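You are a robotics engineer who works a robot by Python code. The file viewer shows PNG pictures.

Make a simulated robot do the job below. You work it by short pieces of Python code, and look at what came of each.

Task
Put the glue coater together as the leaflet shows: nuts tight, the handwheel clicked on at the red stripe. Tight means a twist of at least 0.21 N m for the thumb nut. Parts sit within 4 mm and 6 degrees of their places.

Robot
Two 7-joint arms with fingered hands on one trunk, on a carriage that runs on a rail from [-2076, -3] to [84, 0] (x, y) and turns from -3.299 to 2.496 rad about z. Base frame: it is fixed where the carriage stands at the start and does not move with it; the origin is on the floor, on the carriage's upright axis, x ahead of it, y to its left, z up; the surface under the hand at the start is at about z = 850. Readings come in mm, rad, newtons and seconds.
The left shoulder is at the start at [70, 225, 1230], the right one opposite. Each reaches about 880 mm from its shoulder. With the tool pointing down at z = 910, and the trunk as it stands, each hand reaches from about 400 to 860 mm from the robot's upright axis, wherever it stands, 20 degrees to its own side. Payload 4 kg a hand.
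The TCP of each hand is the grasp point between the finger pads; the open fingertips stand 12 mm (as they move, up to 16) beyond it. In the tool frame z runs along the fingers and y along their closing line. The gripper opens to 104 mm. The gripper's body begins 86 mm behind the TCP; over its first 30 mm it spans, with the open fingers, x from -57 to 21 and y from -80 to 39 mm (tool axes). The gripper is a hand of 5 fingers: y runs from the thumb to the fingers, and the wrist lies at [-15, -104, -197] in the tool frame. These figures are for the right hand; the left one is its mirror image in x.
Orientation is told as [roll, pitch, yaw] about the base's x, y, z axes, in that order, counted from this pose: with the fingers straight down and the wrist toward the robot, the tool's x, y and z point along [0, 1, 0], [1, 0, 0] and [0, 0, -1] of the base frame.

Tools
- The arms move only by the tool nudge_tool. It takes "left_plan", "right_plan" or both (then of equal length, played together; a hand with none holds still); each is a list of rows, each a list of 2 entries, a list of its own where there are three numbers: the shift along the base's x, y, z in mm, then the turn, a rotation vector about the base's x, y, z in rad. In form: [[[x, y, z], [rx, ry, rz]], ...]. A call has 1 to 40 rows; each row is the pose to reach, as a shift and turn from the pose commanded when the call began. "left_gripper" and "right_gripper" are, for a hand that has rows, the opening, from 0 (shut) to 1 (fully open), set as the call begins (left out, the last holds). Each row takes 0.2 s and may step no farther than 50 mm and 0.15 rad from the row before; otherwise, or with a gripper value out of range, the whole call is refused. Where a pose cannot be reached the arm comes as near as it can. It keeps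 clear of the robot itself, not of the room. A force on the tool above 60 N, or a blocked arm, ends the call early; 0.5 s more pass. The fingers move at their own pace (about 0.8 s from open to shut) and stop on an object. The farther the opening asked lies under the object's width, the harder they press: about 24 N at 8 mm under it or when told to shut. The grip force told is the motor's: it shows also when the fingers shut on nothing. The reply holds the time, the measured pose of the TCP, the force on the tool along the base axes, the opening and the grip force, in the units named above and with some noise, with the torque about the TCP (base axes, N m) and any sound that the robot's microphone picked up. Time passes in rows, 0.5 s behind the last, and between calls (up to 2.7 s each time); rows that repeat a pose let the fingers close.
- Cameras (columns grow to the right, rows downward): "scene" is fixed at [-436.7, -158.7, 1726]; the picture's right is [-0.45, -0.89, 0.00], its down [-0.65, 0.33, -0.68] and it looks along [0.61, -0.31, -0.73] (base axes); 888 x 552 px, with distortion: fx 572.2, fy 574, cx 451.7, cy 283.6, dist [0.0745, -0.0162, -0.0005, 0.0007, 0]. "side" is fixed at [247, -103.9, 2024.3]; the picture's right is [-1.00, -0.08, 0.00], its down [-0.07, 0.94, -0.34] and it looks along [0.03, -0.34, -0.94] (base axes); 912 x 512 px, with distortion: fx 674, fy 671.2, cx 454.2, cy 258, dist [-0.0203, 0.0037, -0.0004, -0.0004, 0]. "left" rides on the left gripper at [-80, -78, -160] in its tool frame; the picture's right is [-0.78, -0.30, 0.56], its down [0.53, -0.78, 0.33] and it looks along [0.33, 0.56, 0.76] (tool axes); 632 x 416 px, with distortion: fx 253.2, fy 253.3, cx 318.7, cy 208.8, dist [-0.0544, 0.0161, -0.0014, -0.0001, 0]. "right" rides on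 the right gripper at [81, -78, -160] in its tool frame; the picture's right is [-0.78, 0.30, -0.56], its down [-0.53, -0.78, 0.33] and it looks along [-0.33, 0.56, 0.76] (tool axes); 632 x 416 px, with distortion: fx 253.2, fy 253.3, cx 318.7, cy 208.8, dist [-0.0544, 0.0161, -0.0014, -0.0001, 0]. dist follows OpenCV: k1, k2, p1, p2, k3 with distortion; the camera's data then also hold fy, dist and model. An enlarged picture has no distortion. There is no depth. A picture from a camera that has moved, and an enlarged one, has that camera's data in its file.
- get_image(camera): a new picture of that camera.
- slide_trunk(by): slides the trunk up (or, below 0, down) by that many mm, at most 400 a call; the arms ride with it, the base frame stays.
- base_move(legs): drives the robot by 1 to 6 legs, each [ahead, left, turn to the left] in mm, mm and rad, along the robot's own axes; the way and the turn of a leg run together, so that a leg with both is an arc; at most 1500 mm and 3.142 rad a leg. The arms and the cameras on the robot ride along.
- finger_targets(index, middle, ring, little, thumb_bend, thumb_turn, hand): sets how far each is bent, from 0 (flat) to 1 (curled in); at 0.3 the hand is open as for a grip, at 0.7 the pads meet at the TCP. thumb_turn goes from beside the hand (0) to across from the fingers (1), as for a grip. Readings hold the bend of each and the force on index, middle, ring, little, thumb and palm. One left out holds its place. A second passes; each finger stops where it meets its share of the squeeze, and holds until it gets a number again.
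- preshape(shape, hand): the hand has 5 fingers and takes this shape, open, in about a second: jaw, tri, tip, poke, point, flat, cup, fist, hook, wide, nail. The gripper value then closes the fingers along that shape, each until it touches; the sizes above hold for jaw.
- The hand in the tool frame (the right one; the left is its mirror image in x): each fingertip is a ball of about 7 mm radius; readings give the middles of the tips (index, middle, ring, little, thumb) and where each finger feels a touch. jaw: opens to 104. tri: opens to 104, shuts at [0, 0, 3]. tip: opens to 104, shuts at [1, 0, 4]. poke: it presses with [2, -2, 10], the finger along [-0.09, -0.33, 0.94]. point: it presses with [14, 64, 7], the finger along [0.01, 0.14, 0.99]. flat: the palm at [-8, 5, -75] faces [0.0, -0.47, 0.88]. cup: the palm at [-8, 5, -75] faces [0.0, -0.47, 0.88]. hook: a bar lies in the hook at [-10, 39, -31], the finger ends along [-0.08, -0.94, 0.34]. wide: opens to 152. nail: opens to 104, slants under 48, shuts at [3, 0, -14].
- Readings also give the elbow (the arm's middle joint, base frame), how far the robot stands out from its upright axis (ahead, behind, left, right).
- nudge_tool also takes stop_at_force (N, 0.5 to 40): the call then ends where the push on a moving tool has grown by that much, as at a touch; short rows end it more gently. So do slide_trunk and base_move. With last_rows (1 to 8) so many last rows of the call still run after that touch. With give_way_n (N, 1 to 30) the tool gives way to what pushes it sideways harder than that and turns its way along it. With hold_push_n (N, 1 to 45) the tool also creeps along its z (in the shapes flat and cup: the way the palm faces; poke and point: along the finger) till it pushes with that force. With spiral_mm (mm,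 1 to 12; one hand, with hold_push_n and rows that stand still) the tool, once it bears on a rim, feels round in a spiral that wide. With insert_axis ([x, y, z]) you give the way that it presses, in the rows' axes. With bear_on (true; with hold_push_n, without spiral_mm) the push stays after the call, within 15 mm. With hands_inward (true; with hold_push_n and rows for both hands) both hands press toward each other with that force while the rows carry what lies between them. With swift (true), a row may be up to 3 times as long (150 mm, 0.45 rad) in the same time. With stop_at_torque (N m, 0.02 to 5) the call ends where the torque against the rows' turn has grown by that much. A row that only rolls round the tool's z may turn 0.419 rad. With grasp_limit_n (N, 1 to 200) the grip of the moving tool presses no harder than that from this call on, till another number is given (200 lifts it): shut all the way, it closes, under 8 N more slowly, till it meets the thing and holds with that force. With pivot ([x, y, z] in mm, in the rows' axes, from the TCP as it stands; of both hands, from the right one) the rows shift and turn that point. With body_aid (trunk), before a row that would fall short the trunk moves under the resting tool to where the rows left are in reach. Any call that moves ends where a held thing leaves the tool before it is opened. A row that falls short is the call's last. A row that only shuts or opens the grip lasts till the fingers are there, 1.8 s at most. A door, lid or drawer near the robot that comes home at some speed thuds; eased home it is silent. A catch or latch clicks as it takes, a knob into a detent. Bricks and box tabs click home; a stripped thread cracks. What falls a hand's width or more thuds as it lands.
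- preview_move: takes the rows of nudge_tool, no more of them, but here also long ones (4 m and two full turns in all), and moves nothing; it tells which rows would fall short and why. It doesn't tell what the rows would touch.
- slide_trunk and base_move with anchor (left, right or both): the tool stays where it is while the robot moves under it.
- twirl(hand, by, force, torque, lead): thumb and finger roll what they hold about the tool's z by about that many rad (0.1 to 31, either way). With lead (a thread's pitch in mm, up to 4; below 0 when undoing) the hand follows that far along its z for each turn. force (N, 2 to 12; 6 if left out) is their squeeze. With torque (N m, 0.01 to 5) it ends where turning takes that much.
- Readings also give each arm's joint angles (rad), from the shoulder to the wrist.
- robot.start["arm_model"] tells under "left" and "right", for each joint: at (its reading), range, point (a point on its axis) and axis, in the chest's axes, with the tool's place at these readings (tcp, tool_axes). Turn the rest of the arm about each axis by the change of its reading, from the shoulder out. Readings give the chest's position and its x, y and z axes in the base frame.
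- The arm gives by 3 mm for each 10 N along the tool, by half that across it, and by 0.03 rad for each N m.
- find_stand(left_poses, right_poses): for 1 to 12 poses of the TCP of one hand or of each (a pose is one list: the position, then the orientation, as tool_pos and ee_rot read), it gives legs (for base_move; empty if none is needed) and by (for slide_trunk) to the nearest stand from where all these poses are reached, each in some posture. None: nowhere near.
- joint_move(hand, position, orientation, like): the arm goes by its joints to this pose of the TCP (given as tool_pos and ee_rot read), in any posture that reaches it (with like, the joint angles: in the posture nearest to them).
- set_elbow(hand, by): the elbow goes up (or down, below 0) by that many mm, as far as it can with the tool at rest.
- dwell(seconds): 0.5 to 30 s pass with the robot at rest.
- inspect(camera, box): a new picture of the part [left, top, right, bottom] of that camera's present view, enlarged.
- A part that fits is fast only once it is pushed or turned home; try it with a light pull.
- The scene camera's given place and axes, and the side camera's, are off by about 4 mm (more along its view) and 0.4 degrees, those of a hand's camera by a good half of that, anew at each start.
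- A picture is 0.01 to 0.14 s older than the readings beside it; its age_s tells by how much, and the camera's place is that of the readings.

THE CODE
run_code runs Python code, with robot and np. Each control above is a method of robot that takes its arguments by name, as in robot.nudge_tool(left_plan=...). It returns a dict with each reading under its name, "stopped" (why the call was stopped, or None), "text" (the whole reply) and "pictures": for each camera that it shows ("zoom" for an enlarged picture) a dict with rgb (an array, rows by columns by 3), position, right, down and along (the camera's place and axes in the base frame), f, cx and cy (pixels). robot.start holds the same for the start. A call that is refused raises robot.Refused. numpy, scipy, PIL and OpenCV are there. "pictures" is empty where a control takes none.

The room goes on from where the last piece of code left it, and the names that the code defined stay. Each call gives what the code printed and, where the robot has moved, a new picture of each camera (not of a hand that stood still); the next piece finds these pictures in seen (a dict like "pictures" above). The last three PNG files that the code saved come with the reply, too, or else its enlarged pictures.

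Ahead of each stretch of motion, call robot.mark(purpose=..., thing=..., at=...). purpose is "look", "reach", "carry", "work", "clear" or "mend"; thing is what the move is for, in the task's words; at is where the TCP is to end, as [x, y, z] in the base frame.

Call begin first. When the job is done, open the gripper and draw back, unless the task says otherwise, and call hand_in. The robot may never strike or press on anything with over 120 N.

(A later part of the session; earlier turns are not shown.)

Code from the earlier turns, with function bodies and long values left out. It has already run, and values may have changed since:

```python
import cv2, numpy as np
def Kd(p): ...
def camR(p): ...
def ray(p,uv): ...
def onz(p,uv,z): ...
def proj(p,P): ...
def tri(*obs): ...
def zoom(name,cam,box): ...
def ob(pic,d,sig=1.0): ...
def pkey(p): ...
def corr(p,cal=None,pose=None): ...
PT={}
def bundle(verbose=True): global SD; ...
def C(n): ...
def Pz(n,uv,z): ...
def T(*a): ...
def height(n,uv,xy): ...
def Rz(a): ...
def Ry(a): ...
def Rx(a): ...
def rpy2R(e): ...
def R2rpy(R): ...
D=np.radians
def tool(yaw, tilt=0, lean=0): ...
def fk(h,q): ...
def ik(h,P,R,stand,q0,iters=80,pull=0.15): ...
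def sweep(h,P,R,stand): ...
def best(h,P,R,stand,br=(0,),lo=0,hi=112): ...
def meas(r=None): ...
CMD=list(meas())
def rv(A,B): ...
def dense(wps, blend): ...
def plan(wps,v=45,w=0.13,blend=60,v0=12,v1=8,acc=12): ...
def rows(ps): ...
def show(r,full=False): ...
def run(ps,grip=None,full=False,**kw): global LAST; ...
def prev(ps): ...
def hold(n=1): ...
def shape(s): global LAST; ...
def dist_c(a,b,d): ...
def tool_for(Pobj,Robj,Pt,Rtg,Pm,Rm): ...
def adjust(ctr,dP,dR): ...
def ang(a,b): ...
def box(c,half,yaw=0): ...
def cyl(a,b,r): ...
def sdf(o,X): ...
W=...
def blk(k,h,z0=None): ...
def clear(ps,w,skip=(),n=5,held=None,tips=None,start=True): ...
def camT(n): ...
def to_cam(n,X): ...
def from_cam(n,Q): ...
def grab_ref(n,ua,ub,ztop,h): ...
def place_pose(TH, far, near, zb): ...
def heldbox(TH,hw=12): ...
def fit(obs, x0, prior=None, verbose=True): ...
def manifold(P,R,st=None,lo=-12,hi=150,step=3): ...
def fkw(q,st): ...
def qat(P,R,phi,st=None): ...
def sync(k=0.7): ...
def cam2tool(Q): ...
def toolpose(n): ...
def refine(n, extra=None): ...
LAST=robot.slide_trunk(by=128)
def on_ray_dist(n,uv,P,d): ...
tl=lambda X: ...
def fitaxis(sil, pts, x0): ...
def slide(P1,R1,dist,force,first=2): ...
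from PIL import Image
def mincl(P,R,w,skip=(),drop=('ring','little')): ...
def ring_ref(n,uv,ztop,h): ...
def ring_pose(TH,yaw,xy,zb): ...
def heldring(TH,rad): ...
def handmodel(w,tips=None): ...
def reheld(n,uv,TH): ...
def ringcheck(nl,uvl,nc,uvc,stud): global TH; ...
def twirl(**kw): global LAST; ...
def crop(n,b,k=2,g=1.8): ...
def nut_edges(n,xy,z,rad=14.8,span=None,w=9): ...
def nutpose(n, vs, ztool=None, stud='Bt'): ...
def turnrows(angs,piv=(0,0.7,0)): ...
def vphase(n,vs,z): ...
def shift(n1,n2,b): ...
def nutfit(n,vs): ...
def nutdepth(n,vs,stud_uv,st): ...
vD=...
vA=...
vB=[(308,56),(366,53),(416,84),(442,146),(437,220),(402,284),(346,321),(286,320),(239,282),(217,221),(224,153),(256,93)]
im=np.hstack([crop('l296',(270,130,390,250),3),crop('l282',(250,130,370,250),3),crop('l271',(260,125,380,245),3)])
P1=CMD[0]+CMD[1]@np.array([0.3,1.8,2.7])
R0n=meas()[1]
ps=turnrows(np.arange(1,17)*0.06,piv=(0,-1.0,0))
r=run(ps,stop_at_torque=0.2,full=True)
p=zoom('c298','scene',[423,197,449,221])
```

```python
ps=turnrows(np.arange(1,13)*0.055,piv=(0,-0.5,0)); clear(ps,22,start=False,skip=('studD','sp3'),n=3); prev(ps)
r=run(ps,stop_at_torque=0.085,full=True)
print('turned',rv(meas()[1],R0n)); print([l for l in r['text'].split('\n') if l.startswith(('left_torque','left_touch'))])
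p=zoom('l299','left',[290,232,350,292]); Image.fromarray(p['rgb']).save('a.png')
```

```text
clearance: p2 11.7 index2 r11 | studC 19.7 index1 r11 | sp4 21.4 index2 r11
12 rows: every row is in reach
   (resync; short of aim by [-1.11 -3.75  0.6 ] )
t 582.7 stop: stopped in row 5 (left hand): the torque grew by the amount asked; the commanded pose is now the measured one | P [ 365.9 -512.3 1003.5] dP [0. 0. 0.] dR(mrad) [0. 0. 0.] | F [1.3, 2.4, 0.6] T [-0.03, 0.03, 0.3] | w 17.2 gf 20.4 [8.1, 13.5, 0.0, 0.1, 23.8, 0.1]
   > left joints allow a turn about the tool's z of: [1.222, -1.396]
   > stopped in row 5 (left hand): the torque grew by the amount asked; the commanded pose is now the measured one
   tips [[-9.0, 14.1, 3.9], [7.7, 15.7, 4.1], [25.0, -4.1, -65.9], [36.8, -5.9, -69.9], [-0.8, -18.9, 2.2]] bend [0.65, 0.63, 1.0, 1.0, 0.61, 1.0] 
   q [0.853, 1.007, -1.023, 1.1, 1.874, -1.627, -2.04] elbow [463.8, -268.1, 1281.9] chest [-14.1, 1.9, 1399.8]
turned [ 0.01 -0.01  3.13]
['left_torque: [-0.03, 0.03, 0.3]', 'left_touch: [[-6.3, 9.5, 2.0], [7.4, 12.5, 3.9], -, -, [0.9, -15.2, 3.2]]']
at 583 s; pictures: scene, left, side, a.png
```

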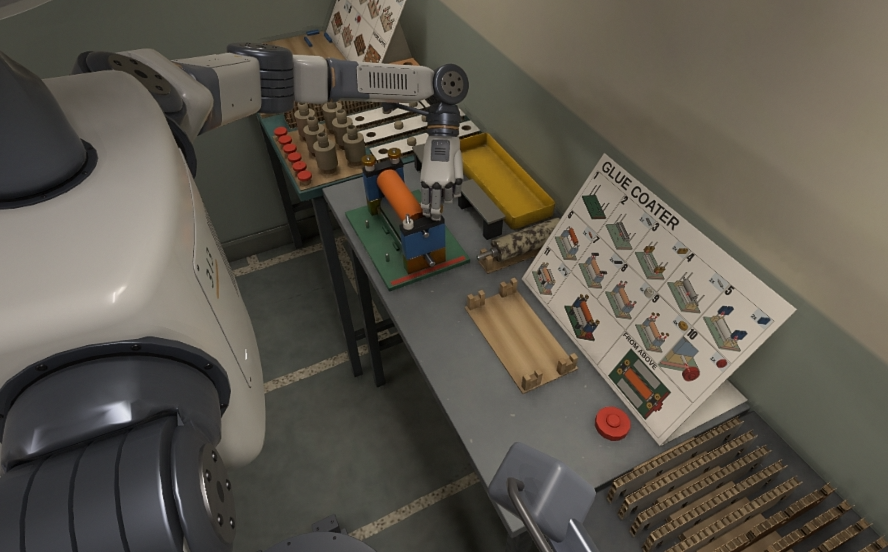

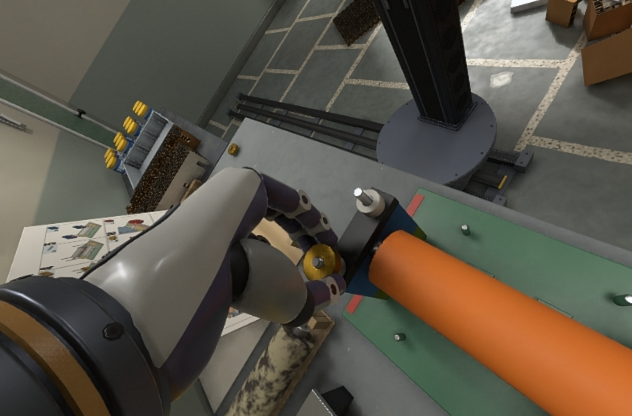

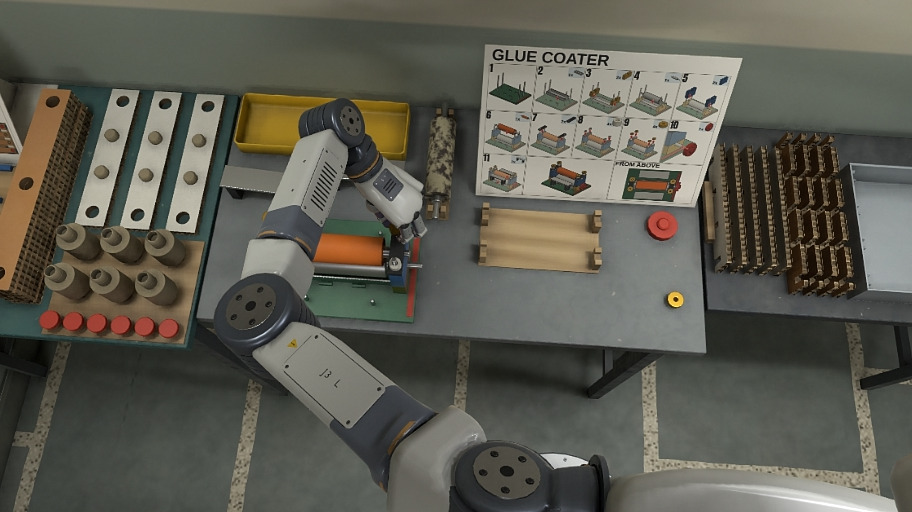

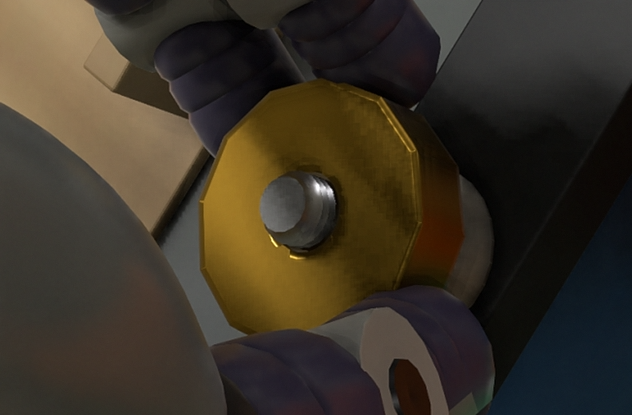

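```python
W['n4']=cyl(np.r_[PT['Dt'][:2],993],np.r_[PT['Dt'][:2],1006.3],15.3)
print(np.degrees(R2rpy(CMD[1])))
Rg=tool(-71,-0.2,-0.2); Pg=np.r_[PT['n2'][:2],863.0]-Rg@np.array([0,-0.3,0])
ps1=hold(2)+plan([(CMD[0]+[0,0,36],CMD[1].copy(),20),([250,-505,1042],tool(-150),60),([60,-480,1000],tool(-100),60),(Pg+[10,0,100],Rg,50),(Pg+[0,0,36],Rg)],v=45,v0=10,v1=8,w=0.145)
prev(ps1+[(Pg,Rg)]); clear(ps1,42,n=6,start=False)
for q in ps1: print(q[0],np.round(np.degrees(R2rpy(q[1]))[2]))
```

```text
[ -0.17  -0.52 149.6 ]
26 rows: every row is in reach
clearance: n4 5.9 middle2 r1 | sp3 11.3 middle2 r1 | p2 12.7 index2 r1 | studD 17.1 middle2 r1 | sp4 22.9 index2 r1 | b2 24.0 index2 r1
[ 365.9 -512.3 1003.5] 150.0
[ 365.9 -512.3 1003.5] 150.0
[ 365.9  -512.3  1016.12] 150.0
[ 360.15 -511.94 1035.33] 150.0
[ 351.57 -511.4  1039.34] 157.0
[ 336.84 -510.47 1040.13] 165.0
[ 321.65 -509.51 1040.45] 173.0
[ 306.25 -508.54 1040.78] -179.0
[ 290.89 -507.49 1040.82] -171.0
[ 275.59 -506.31 1040.38] -163.0
[ 260.55 -505.01 1039.46] -155.0
[ 240.26 -503.05 1037.47] -147.0
[ 209.54 -499.6  1032.78] -139.0
[ 179.23 -495.69 1026.36] -131.0
[ 148.77 -491.68 1019.62] -123.0
[ 118.49 -487.7  1012.93] -115.0
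[  87.99 -483.9  1006.26] -107.0
[  56.63 -480.46  999.57] -99.0
[  14.43 -476.57  990.83] -93.0
[ -27.87 -473.3   982.29] -86.0
[ -70.18 -470.08  973.77] -79.0
[-108.55 -467.26  957.58] -72.0
[-126.94 -466.14  930.85] -71.0
[-131.96 -466.01  909.49] -71.0
[-133.6  -466.01  899.  ] -71.0
at 583 s; pictures: scene, side
```

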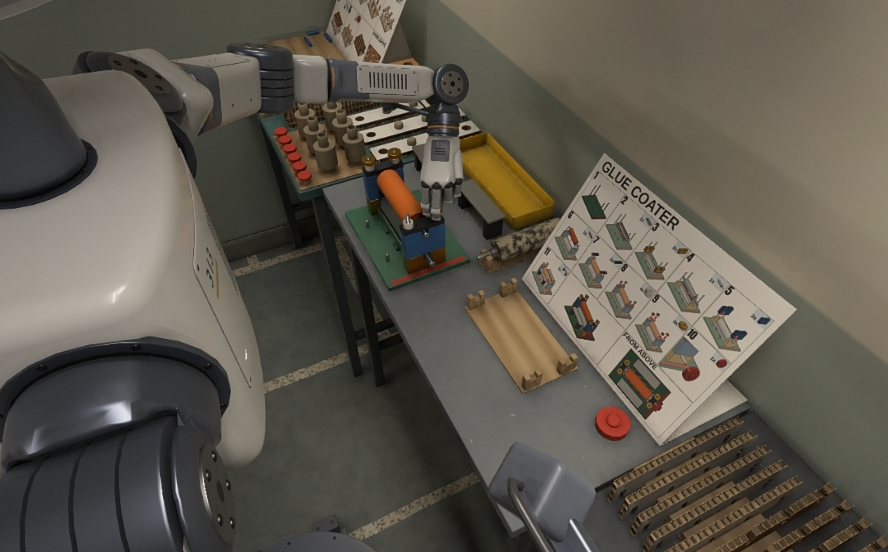

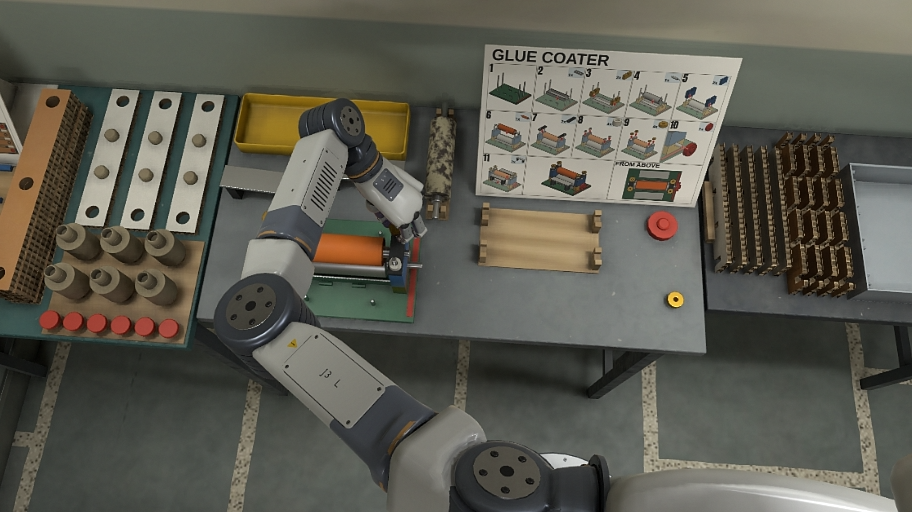

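```python
robot.mark(purpose='reach',thing='brass thumb nut',at=[float(v) for v in Pg])
r=run(ps1,grip=0.42,full=True)
shape('tip'); SHAPE='tip'
p=zoom('l300','left',[250,100,500,350]); Image.fromarray(p['rgb']).save('a.png')
p=zoom('c300','scene',[423,197,449,221]); Image.fromarray(p['rgb']).save('c.png')
print({k:np.round(proj(C('l300'),PT[k])[0],1).tolist() for k in ['n2','hw']})
```

```text
t 589.0 stop: None | P [-135.7 -466.   897.3] dP [-2.1   0.01 -1.7 ] dR(mrad) [ -0.31  -0.62 -10.81] | F [0.3, -0.7, 0.4] T [0.0, 0.01, 0.01] | w 44.1 gf 0.0 [0.0, 0.1, 0.0, 0.1, 0.1, 0.0]
   > left joints allow a turn about the tool's z of: [1.745, -0.349]
   tips [[-7.9, 28.6, 4.0], [7.8, 29.4, 3.7], [24.4, -6.7, -55.7], [36.9, -8.0, -62.1], [0.3, -29.9, 2.7]] bend [0.54, 0.53, 0.95, 0.96, 0.53, 1.0] 
   q [0.578, -0.037, -1.299, 1.335, -0.098, -1.595, 1.651] elbow [154.9, -275.5, 1120.8] chest [-14.5, 0.3, 1401.7]
t 589.9 stop: None | P [-135.  -466.   897.4] dP [-1.4   0.01 -1.6 ] dR(mrad) [  1.59   0.02 -10.81] | F [-0.7, -0.3, 1.0] T [0.01, 0.04, 0.02] | w 95.0 gf 0.0 [0.1, 0.0, 0.0, 0.0, 0.0, 0.0]
   tips [[-1.9, 58.1, 2.8], [7.5, -2.9, -42.9], [24.4, -6.7, -55.7], [36.9, -8.0, -62.1], [0.4, -59.4, 0.7]] bend [0.3, 0.9, 0.95, 0.96, 0.36, 0.98] 
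   q [0.578, -0.035, -1.299, 1.337, -0.098, -1.595, 1.649] elbow [154.0, -277.1, 1119.8] chest [-14.0, 0.3, 1401.6]
{'n2': [260.1, 275.4], 'hw': [215.8, 67.8]}
at 591 s; pictures: scene, left, side, a.png, c.png
```

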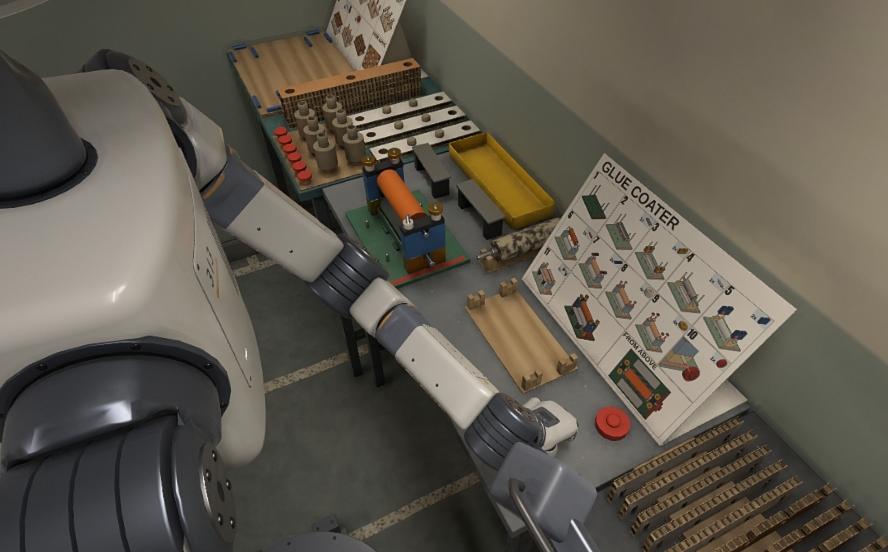

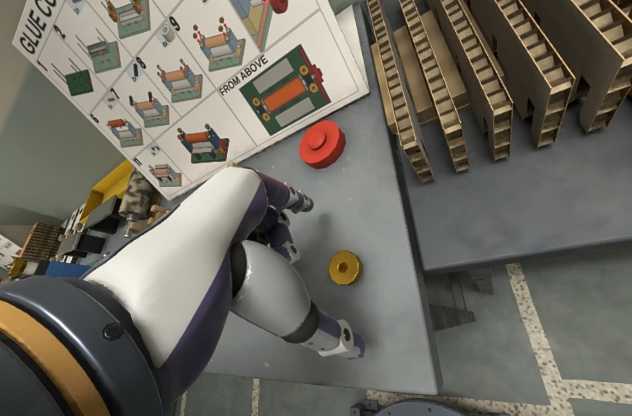

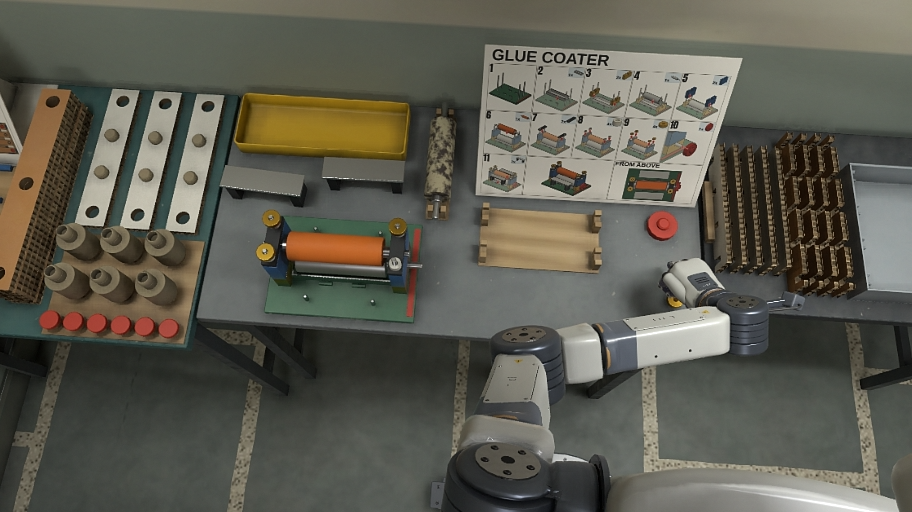

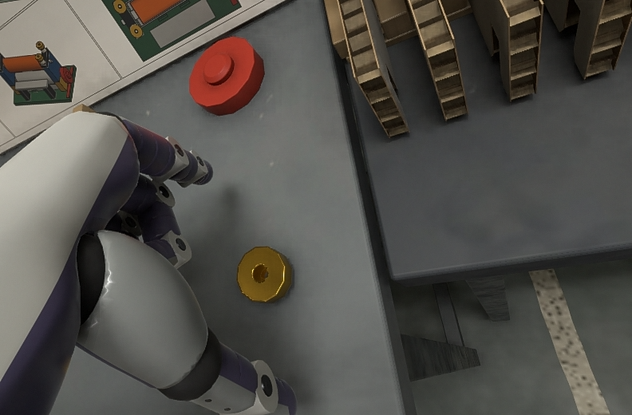

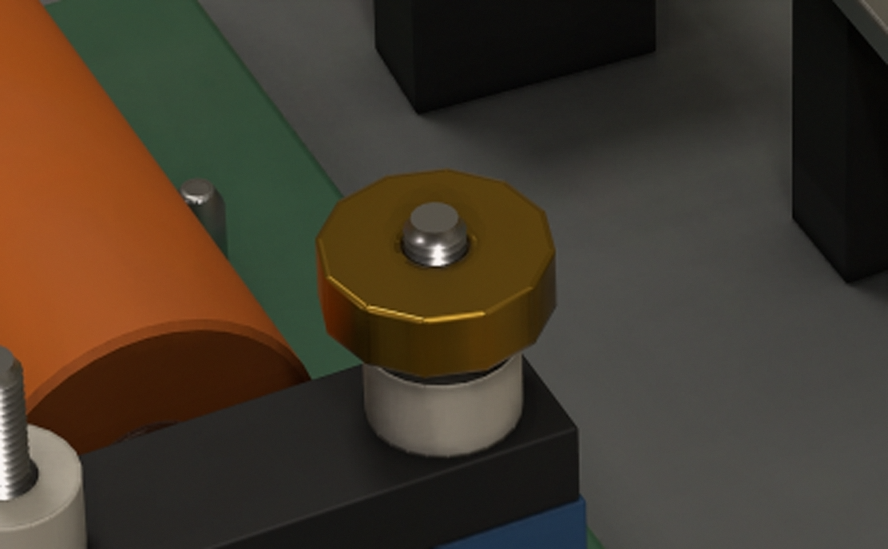

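```python
ob('l300',{'n2':(260,273.3),'hw':(216,66)},1.3); refine('l300'); Pa,Ra=toolpose('l300'); off=Pa-CMD[0]; print(off,rv(Ra,CMD[1])*1e3)
CMD[0]=CMD[0]+0.8*off; CMD[1]=Rz(-0.008)@CMD[1]
Pg=np.r_[PT['n2'][:2],863.3]-Rg@np.array([0,-0.3,0])
r=run([(np.r_[Pg[:2],z],Rg) for z in (894.5,890,883,876,870,866.3,864.2,863.3)],grip=0.41)
p=zoom('l301','left',[270,200,400,320]); Image.fromarray(p['rgb']).save('a.png')
```

```text
pose corr [-0.01  0.63 -0.01 -0.57 -0.02 -0.01] res [0.5 0.5]
[-0.57 -0.29 -1.34] [ -1.02  -0.89 -13.45]
t 595.3 stop: None | P [-133.8 -465.8  865.2] dP [-0.2   0.21  1.9 ] dR(mrad) [-1.58 -0.   -2.8 ] | F [-0.4, 0.0, 0.4] T [-0.05, -0.01, -0.04] | w 43.0 gf 0.0 [0.1, 0.0, 0.1, 0.0, 0.1, 0.0]
   > left joints allow a turn about the tool's z of: [1.571, -0.349]
at 595 s; pictures: scene, left, side, a.png
```

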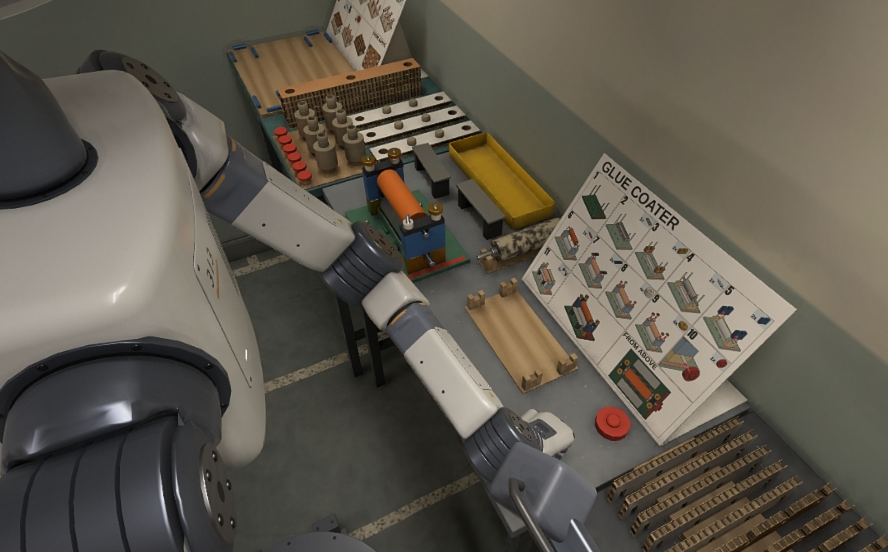

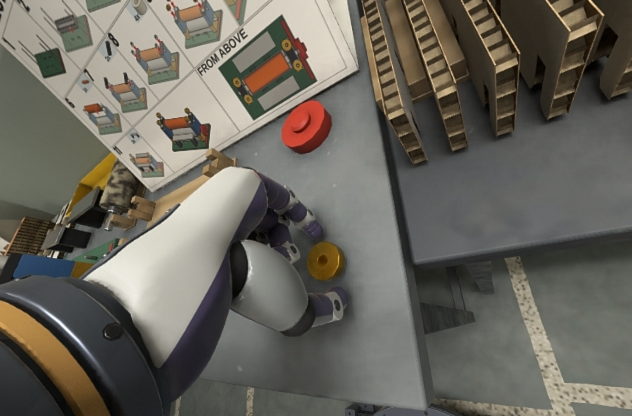

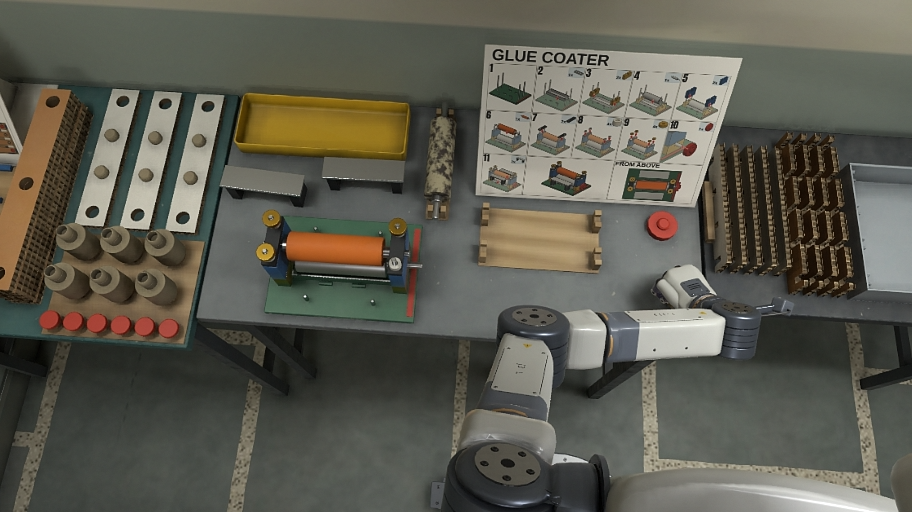

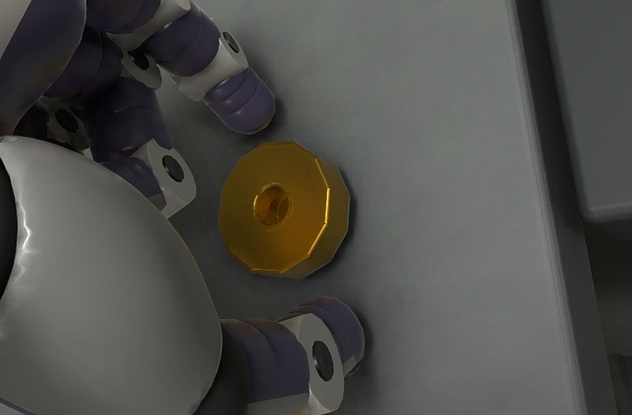

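```python
r=run([(CMD[0]+[0,0,-0.8],CMD[1])]*4,grip=0.15,full=True,grasp_limit_n=10)
p=zoom('l302','left',[270,200,400,320]); Image.fromarray(p['rgb']).save('a.png')
p=zoom('l303','left',[250,80,500,330]); Image.fromarray(p['rgb']).save('b.png')
print({k:np.round(proj(C('l303'),PT[k])[0],1).tolist() for k in ['n2','hw']})
```

```text
t 596.8 stop: None | P [-133.7 -465.9  864.8] dP [-0.1   0.11  2.3 ] dR(mrad) [ 0.32  0.65 -2.8 ] | F [-0.9, 0.4, -0.9] T [0.0, 0.0, 0.0] | w 25.7 gf 10.9 [8.6, 0.0, 0.0, 0.0, 8.5, 0.1]
   > left_mean force: [-0.3, 0.14, 0.05]
   > right_mean force: [0.18, 0.26, -0.26]
   > left joints allow a turn about the tool's z of: [1.571, -0.349]
   tips [[0.0, 18.7, 4.3], [7.5, -4.0, -54.1], [25.3, -6.5, -63.2], [36.2, -7.0, -68.0], [0.3, -19.1, 2.0]] bend [0.61, 0.99, 1.0, 1.0, 0.6, 1.0] 
   q [0.672, -0.035, -1.485, 1.229, 0.045, -1.513, 1.813] elbow [150.6, -300.1, 1135.8] chest [-15.1, 0.5, 1400.5]
{'n2': [226.0, 295.0], 'hw': [187.8, 69.0]}
at 597 s; pictures: scene, left, side, a.png, b.png
```

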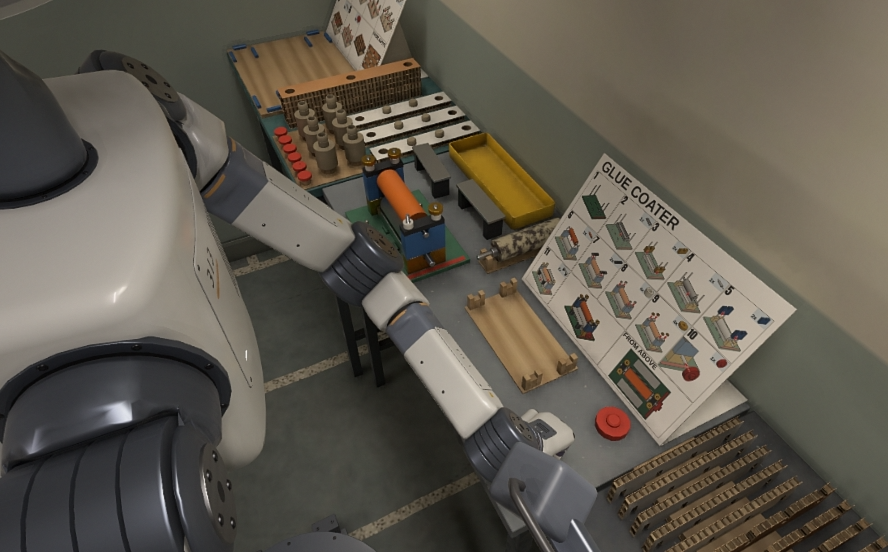

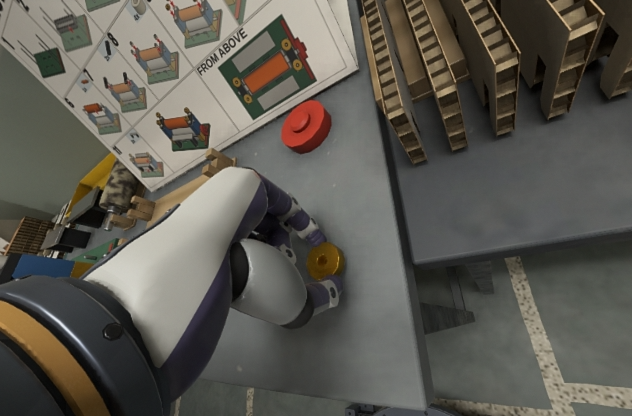

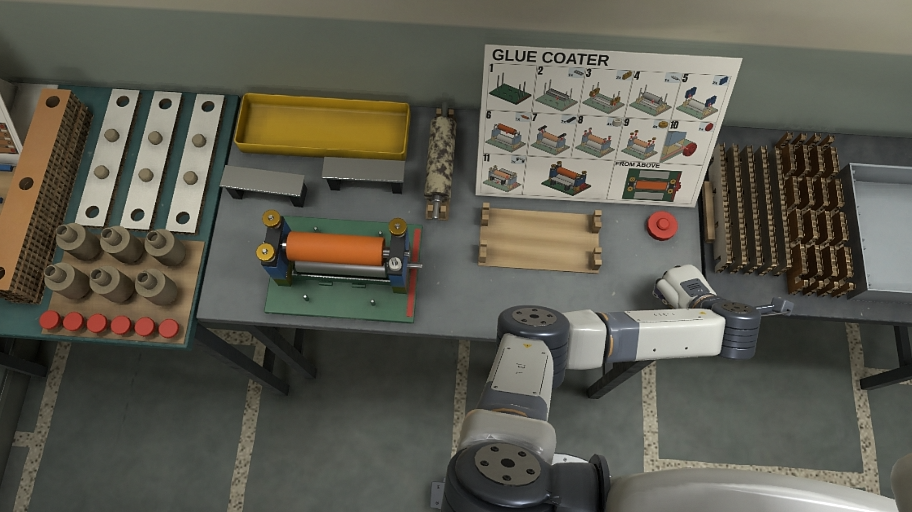

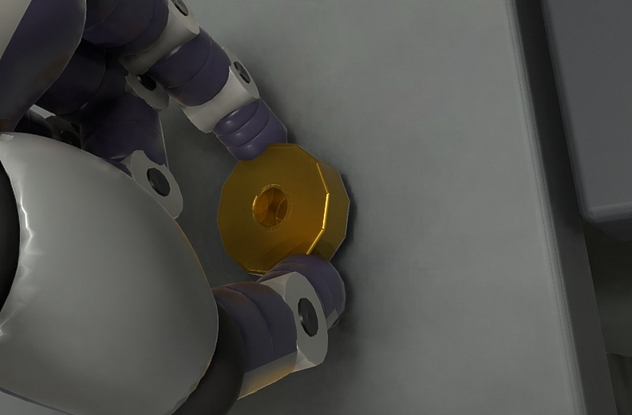

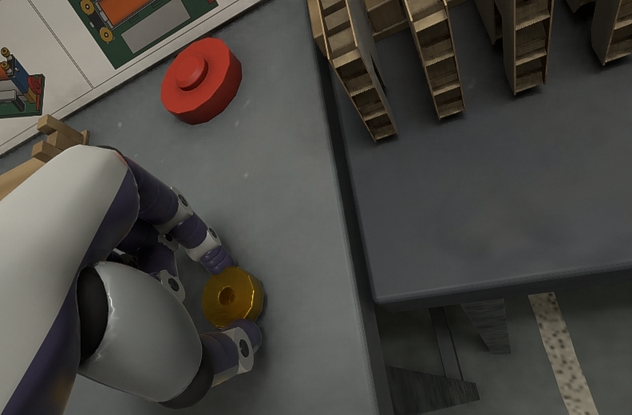

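```python
ob('l303',{'hw':(188.5,69)},1.3); refine('l303')
QH,TH=ring_ref('l302',(271.5,207),864.76,14.0)
W.pop('n2',None)
Pp,Rp=ring_pose(TH,-35,PT['Ct'],1010.2); print(Pp,R2rpy(Rp))
ps=plan([(CMD[0]+[0,0,60],None,40),([180,-460,1040],tool(-52),80),(Pp+[0,0,24],Rp,14),(Pp+[0,0,6],Rp)],v=45,v0=8,v1=5,acc=10)
prev(ps+[(Pp+[0,0,-10],Rp),(Pp+[0,0,-18],Rp)]+[(Pp+[0,0,-18],Rp@Rz(a)) for a in np.arange(.14,2.2,.14)]); clear(ps,26,held=heldring(TH,15),n=6,skip=('bench',))
SHAPE='tri'; clear([(Pp+[0,0,-20],Rp)],104,start=False); SHAPE='tip'
robot.mark(purpose='carry',thing='brass thumb nut',at=[float(Pp[0]),float(Pp[1]),1010])
r=run(ps,full=True)
p=zoom('l304','left',[270,200,400,320]); Image.fromarray(p['rgb']).save('a.png')
p=zoom('l305','left',[240,150,500,380]); Image.fromarray(p['rgb']).save('b.png')
p=zoom('c304','scene',[390,193,440,238]); Image.fromarray(p['rgb']).save('c.png')
for n in ['l304','l305','c304']: print({k:np.round(proj(C(n),PT[k])[0],1).tolist() for k in ['Ct','Dt','pinB','pinC','pinD','cC','cD']})
```

```text
pose corr [-0.17 -0.01 -0.02  0.01 -0.15 -0.05] res [0.3]
hole [-133.99 -464.97  864.76] in tool [-0.02 -0.72 -0.56] [ 0.01 -0.69 13.44] hand off CMD [-0.13  0.37  1.7 ]
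[ 364.83 -455.03 1023.64] [-0.    0.   -0.61]
34 rows: every row is in reach
clearance: studC 9.8 HELD r17 | sp4 23.2 HELD r17 | n4 28.3 index2 r17 | orange 35.0 index2 r17 | p2 35.1 HELD r17 | studD 36.6 index2 r17
clearance: orange 6.0 middle2 r1 | n4 22.2 index1 r1 | orangeS 25.0 middle2 r1 | sp3 29.8 index2 r1 | p2 30.5 index2 r1
t 600.7 stop: None | P [ 363.6 -454.5 1030.7] dP [-1.23  0.53  1.06] dR(mrad) [ 1.18  1.19 -0.13] | F [-0.6, -0.2, -0.1] T [0.02, -0.01, 0.04] | w 24.4 gf 10.1 [8.3, 0.0, 0.1, 0.0, 8.3, 0.0]
   > left joints allow a turn about the tool's z of: [1.222, -1.222]
   tips [[0.0, 18.7, 4.3], [8.3, -2.3, -59.4], [25.1, -3.9, -65.0], [37.2, -6.6, -69.4], [-0.6, -19.7, 2.8]] bend [0.61, 1.0, 1.0, 1.0, 0.61, 1.0] 
   q [0.483, 1.306, -0.962, 2.149, 0.499, -1.552, 1.953] elbow [517.4, -180.5, 1311.0] chest [-15.1, 0.3, 1400.0]
{'Ct': [318.7, 214.0], 'Dt': [432.8, -6.5], 'pinB': [293.6, -78.0], 'pinC': [357.0, 299.6], 'pinD': [512.0, -0.9], 'cC': [509.9, 491.8], 'cD': [747.9, 14.3]}
{'Ct': [252.3, 198.1], 'Dt': [310.5, 85.8], 'pinB': [239.5, 49.3], 'pinC': [271.8, 241.8], 'pinD': [350.8, 88.6], 'cC': [349.8, 339.8], 'cD': [471.1, 96.4]}
{'Ct': [350.5, 263.4], 'Dt': [695.4, 153.1], 'pinB': [510.1, 129.8], 'pinC': [101.6, 743.7], 'pinD': [785.8, 513.3], 'cC': [123.3, 1157.9], 'cD': [1113.7, 803.6]}
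at 601 s; pictures: scene, left, side, a.png, b.png, c.png
```

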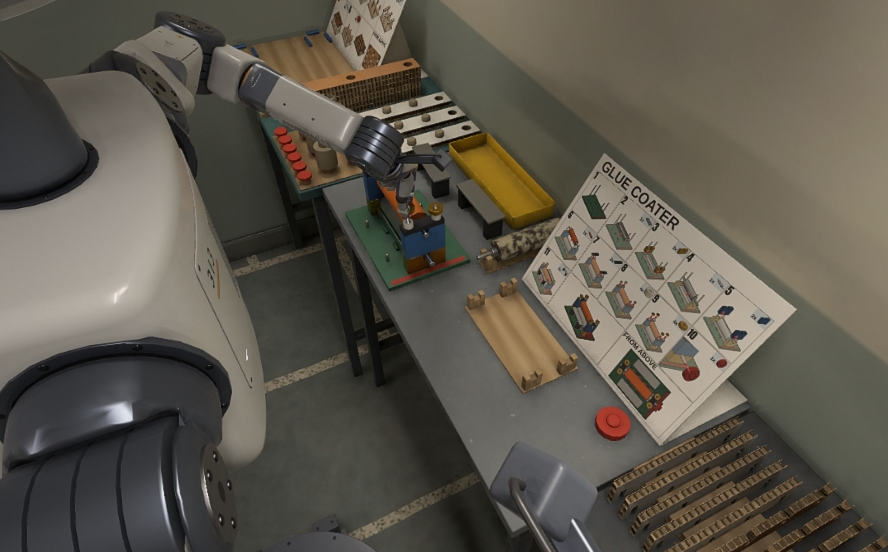

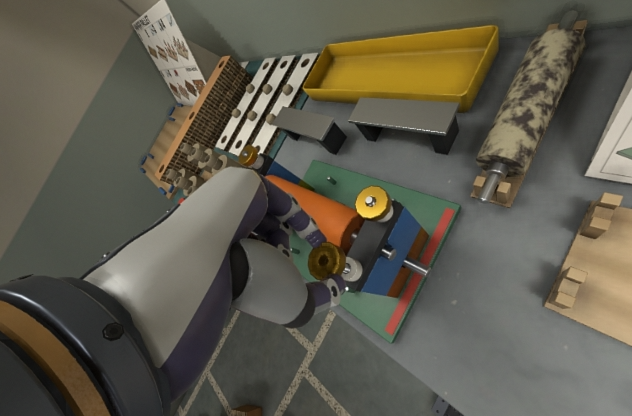

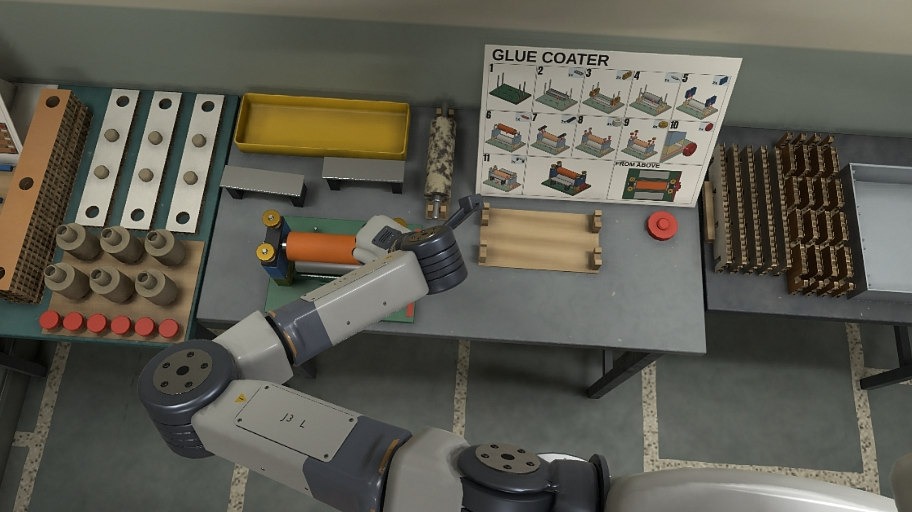

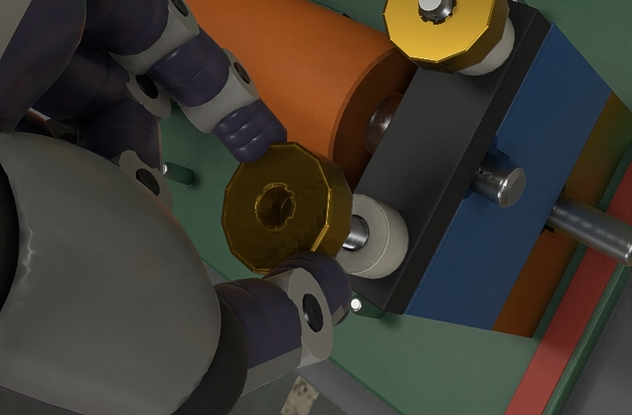

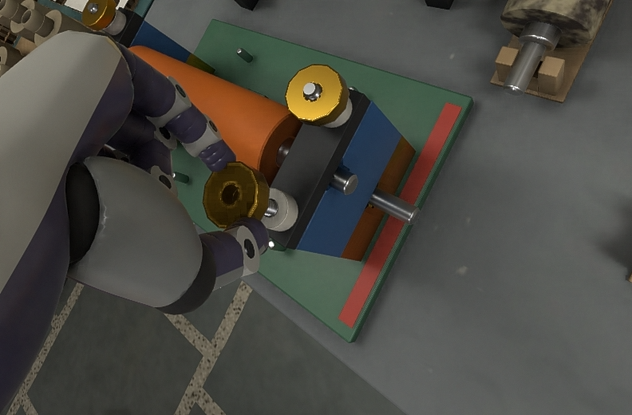

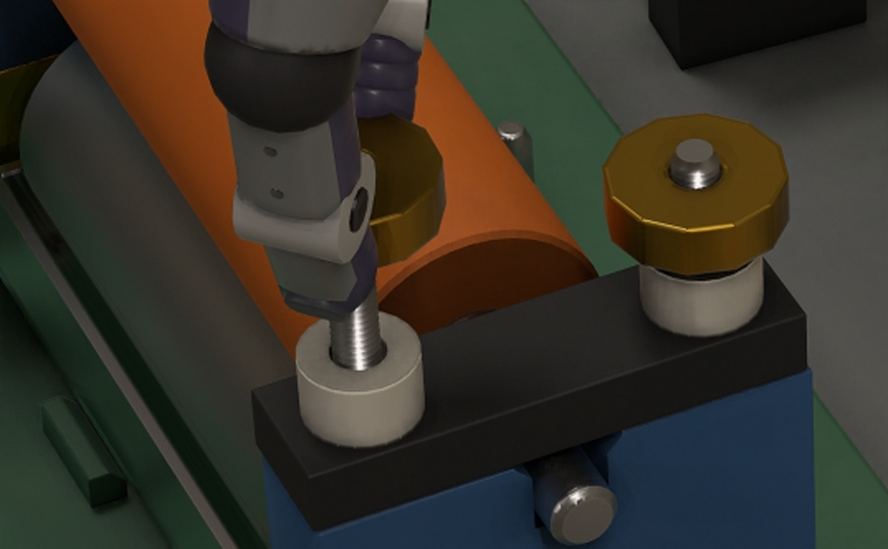

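```python
ob('l305',{'Dt':(310,88),'pinB':(239.5,50.8),'pinC':(271.5,244),'cD':(471.5,98),'cC':(350,342)},1.3); ob('l304',{'pinC':(356,304.5)},2); refine('l305')
ringcheck('l304',(275,206.5),None,None,'Ct')
Pa,Ra=toolpose('l304'); X=Pa+TH@Ra.T
print(proj(C('c304'),[X[0]+15*np.array([np.cos(t),np.sin(t),0]) for t in D(np.array([-112,68,-22]))]))
```

```text
pose corr [ 0.14 -0.83  0.29  1.04  0.01 -0.15] res [0.2 0.2 0.4 0.3 0.2 0.8]
in tool now [-0.88 -1.04 -0.56]
hand cam: top [-1.67  0.12 21.16] bottom [-1.67  0.11  7.16] hand off CMD [-0.91  0.63  1.18]
[[442.66 159.45]
 [248.41 169.81]
 [343.29 103.24]]
at 601 s; pictures: none, as the robot has not moved
```

```python
P1=CMD[0]+[1.2,-0.2,0]
ps=[(P1+[0,0,-d],CMD[1]) for d in (1.5,4,7,10,13,16,18.3,20,21.5,23,24.5)]
r=run(ps,full=True,stop_at_force=3)
p=zoom('l306','left',[270,200,400,320]); Image.fromarray(p['rgb']).save('a.png')
p=zoom('c306','scene',[395,205,421,229]); Image.fromarray(p['rgb']).save('c.png')
```

```text
(resync; short of aim by [ 0.93  0.67 -5.86] )
t 603.5 stop: stopped in row 11 (left hand): the force on the tool changed by as much as was asked; the commanded pose now lies on the row's line, as far along as the tool got | P [ 365.1 -455.9 1011. ] dP [0. 0. 0.] dR(mrad) [ 1.67 -1.59 -0.14] | F [-1.4, 0.6, 0.5] T [0.02, -0.03, -0.01] | w 25.3 gf 9.7 [8.2, 0.0, 0.0, 0.0, 9.5, 0.0]
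   > left joints allow a turn about the tool's z of: [1.222, -1.222]
   > stopped in row 11 (left hand): the force on the tool changed by as much as was asked; the commanded pose now lies on the row's line, as far along as the tool got
   tips [[0.5, 18.4, 4.3], [8.3, -2.3, -59.4], [25.1, -3.9, -65.0], [37.2, -6.6, -69.4], [0.2, -20.3, 2.3]] bend [0.62, 1.0, 1.0, 1.0, 0.6, 1.0] 
   q [0.456, 1.279, -0.977, 2.107, 0.457, -1.517, 1.963] elbow [517.8, -181.7, 1304.0] chest [-15.5, 0.5, 1400.4]
at 604 s; pictures: scene, left, side, a.png, c.png
```

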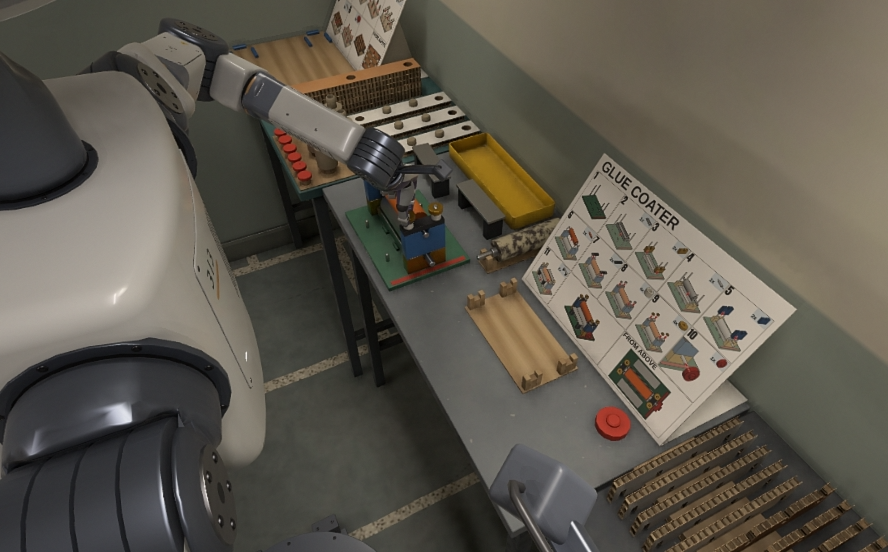

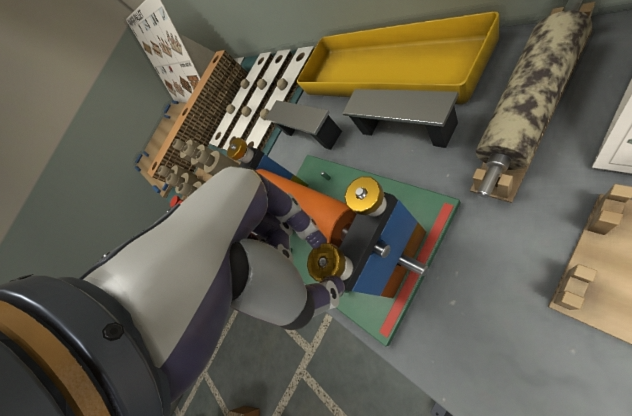

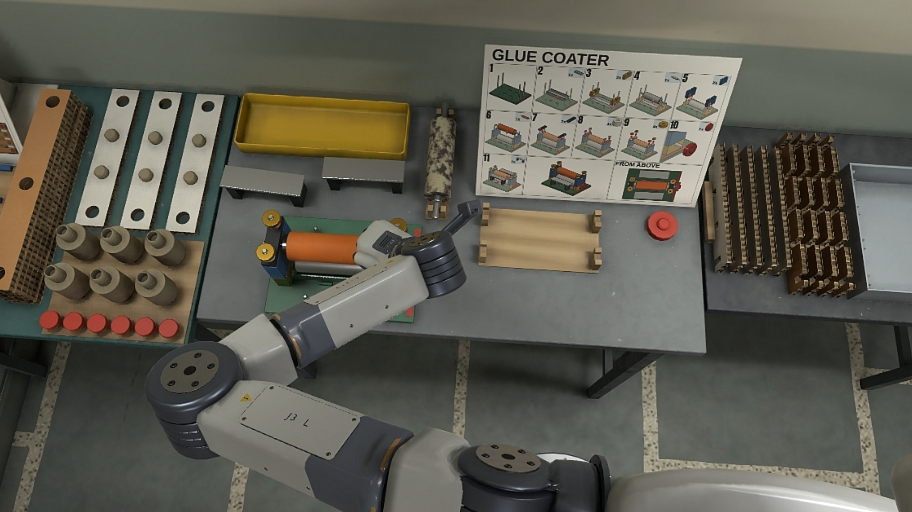

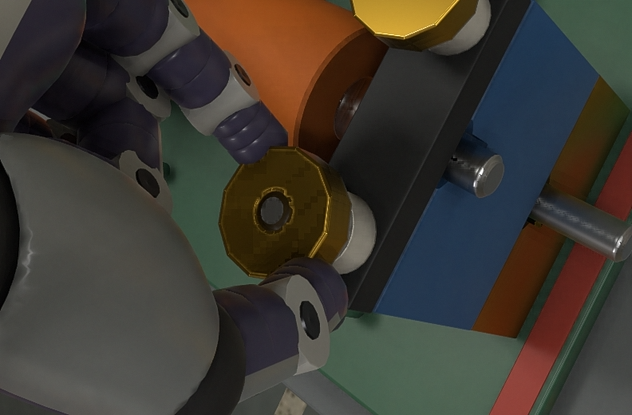

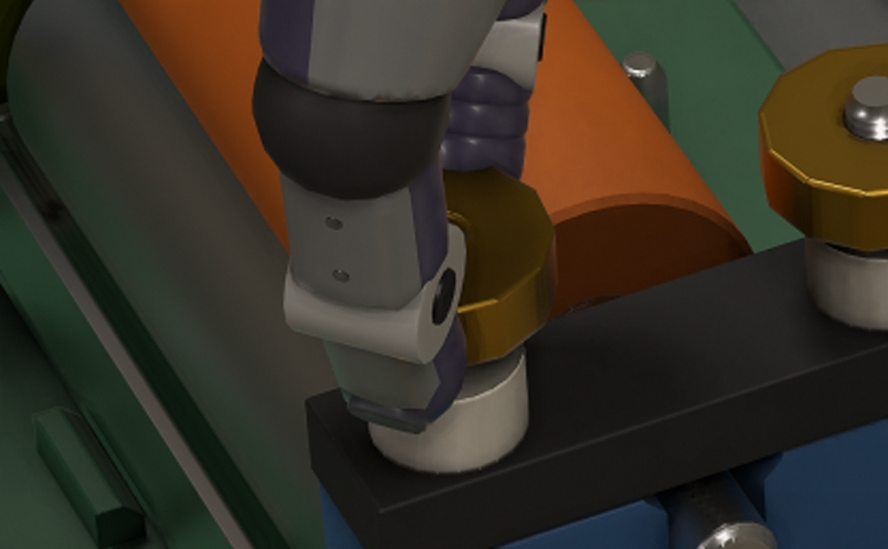

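```python
print(meas()); print(CMD[0], R2rpy(CMD[1]))
```

```text
(array([ 365.1, -455.9, 1011. ]), array([[ 0.57,  0.82, -0.  ],
       [ 0.82, -0.57,  0.  ],
       [ 0.  , -0.  , -1.  ]]))
[ 365.1 -455.9 1011. ] [-0.    0.   -0.61]
at 604 s; pictures: none, as the robot has not moved
```

```python
robot.mark(purpose='work',thing='thumb nut',at=[365,-456,1007])
twirl(by=15.8,force=8,torque=0.07,lead=1.5)
print(LAST['text'])
```

```text
took 45.7 moved [ 1.2 -0.5 -5.1] turn [ 0. -0. -0.]
t 649.2 stop: the twist at the wrist rose to the torque asked for | P [ 366.3 -456.4 1005.9] dP [0. 0. 0.] dR(mrad) [ 1.42 -0.2  -3.14] | F [0.8, -0.1, 0.4] T [0.03, -0.02, -0.01] | w 32.6 gf 0.0 [0.0, 0.0, 0.0, 0.1, 0.0, 0.0]
   > fingers rolled: 15.359
   > strokes: 23
   > stopped: the twist at the wrist rose to the torque asked for
   tips [[-7.1, 21.9, 4.0], [8.0, -2.5, -52.2], [25.9, -6.2, -58.5], [36.7, -7.1, -65.0], [7.5, -23.1, 3.9]] bend [0.59, 0.96, 0.97, 0.99, 0.59, 1.0] 
   q [0.45, 1.274, -0.981, 2.098, 0.45, -1.508, 1.962] elbow [518.1, -181.9, 1302.0] chest [-15.7, 0.1, 1400.4]
time: 649.2
left_tool_pos: [366.3, -456.4, 1005.9]
left_ee_rot: [-0.001, 0.003, -0.614]
left_wrist_force: [0.8, -0.1, 0.4]
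left_torque: [0.03, -0.02, -0.01]
left_width: 32.6
left_gripper_force: 0.0
left_shape: tip
left_bend: [0.59, 0.96, 0.97, 0.99, 0.59, 1.0]
left_finger forces: [0.0, 0.0, 0.0, 0.1, 0.0, 0.0]
left_fingertips: [[-7.1, 21.9, 4.0], [8.0, -2.5, -52.2], [25.9, -6.2, -58.5], [36.7, -7.1, -65.0], [7.5, -23.1, 3.9]]
left_joint angles: [0.45, 1.274, -0.981, 2.098, 0.45, -1.508, 1.962]
left_elbow: [518.1, -181.9, 1302.0]
right_tool_pos: [-466.1, -300.2, 1362.2]
right_ee_rot: [0.001, -0.001, -1.665]
right_wrist_force: [-0.7, -0.8, -0.5]
right_torque: [0.03, -0.05, -0.01]
right_width: 103.9
right_gripper_force: 0.1
right_shape: jaw
right_bend: [0.3, 0.3, 0.3, 0.3, 0.3, 0.97]
right_finger forces: [0.0, 0.0, 0.0, 0.0, 0.0, 0.0]
right_fingertips: [[5.9, 56.4, 2.7], [-11.0, 58.6, 3.8], [-27.2, 59.1, 0.3], [-43.4, 56.9, -18.5], [1.0, -58.7, 2.6]]
right_joint angles: [0.037, 1.223, 0.902, 2.278, 1.517, -1.951, 0.454]
right_elbow: [-569.0, -34.1, 1300.9]
trunk travel left (down, up): [-895.0, 45.0]
robot x, y, heading: [-14.2, -3.4, -1.665]
stands out: [459.0, 228.0, 619.0, 2284.0]
chest position: [-15.7, 0.1, 1400.4]
chest axes: [[-0.0933, -0.9956, -0.0002], [0.9956, -0.0933, 0.0004], [-0.0004, -0.0001, 1.0]]
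fingers rolled: 15.359
strokes: 23
stopped: the twist at the wrist rose to the torque asked for
at 649 s; pictures: scene, left, side
```

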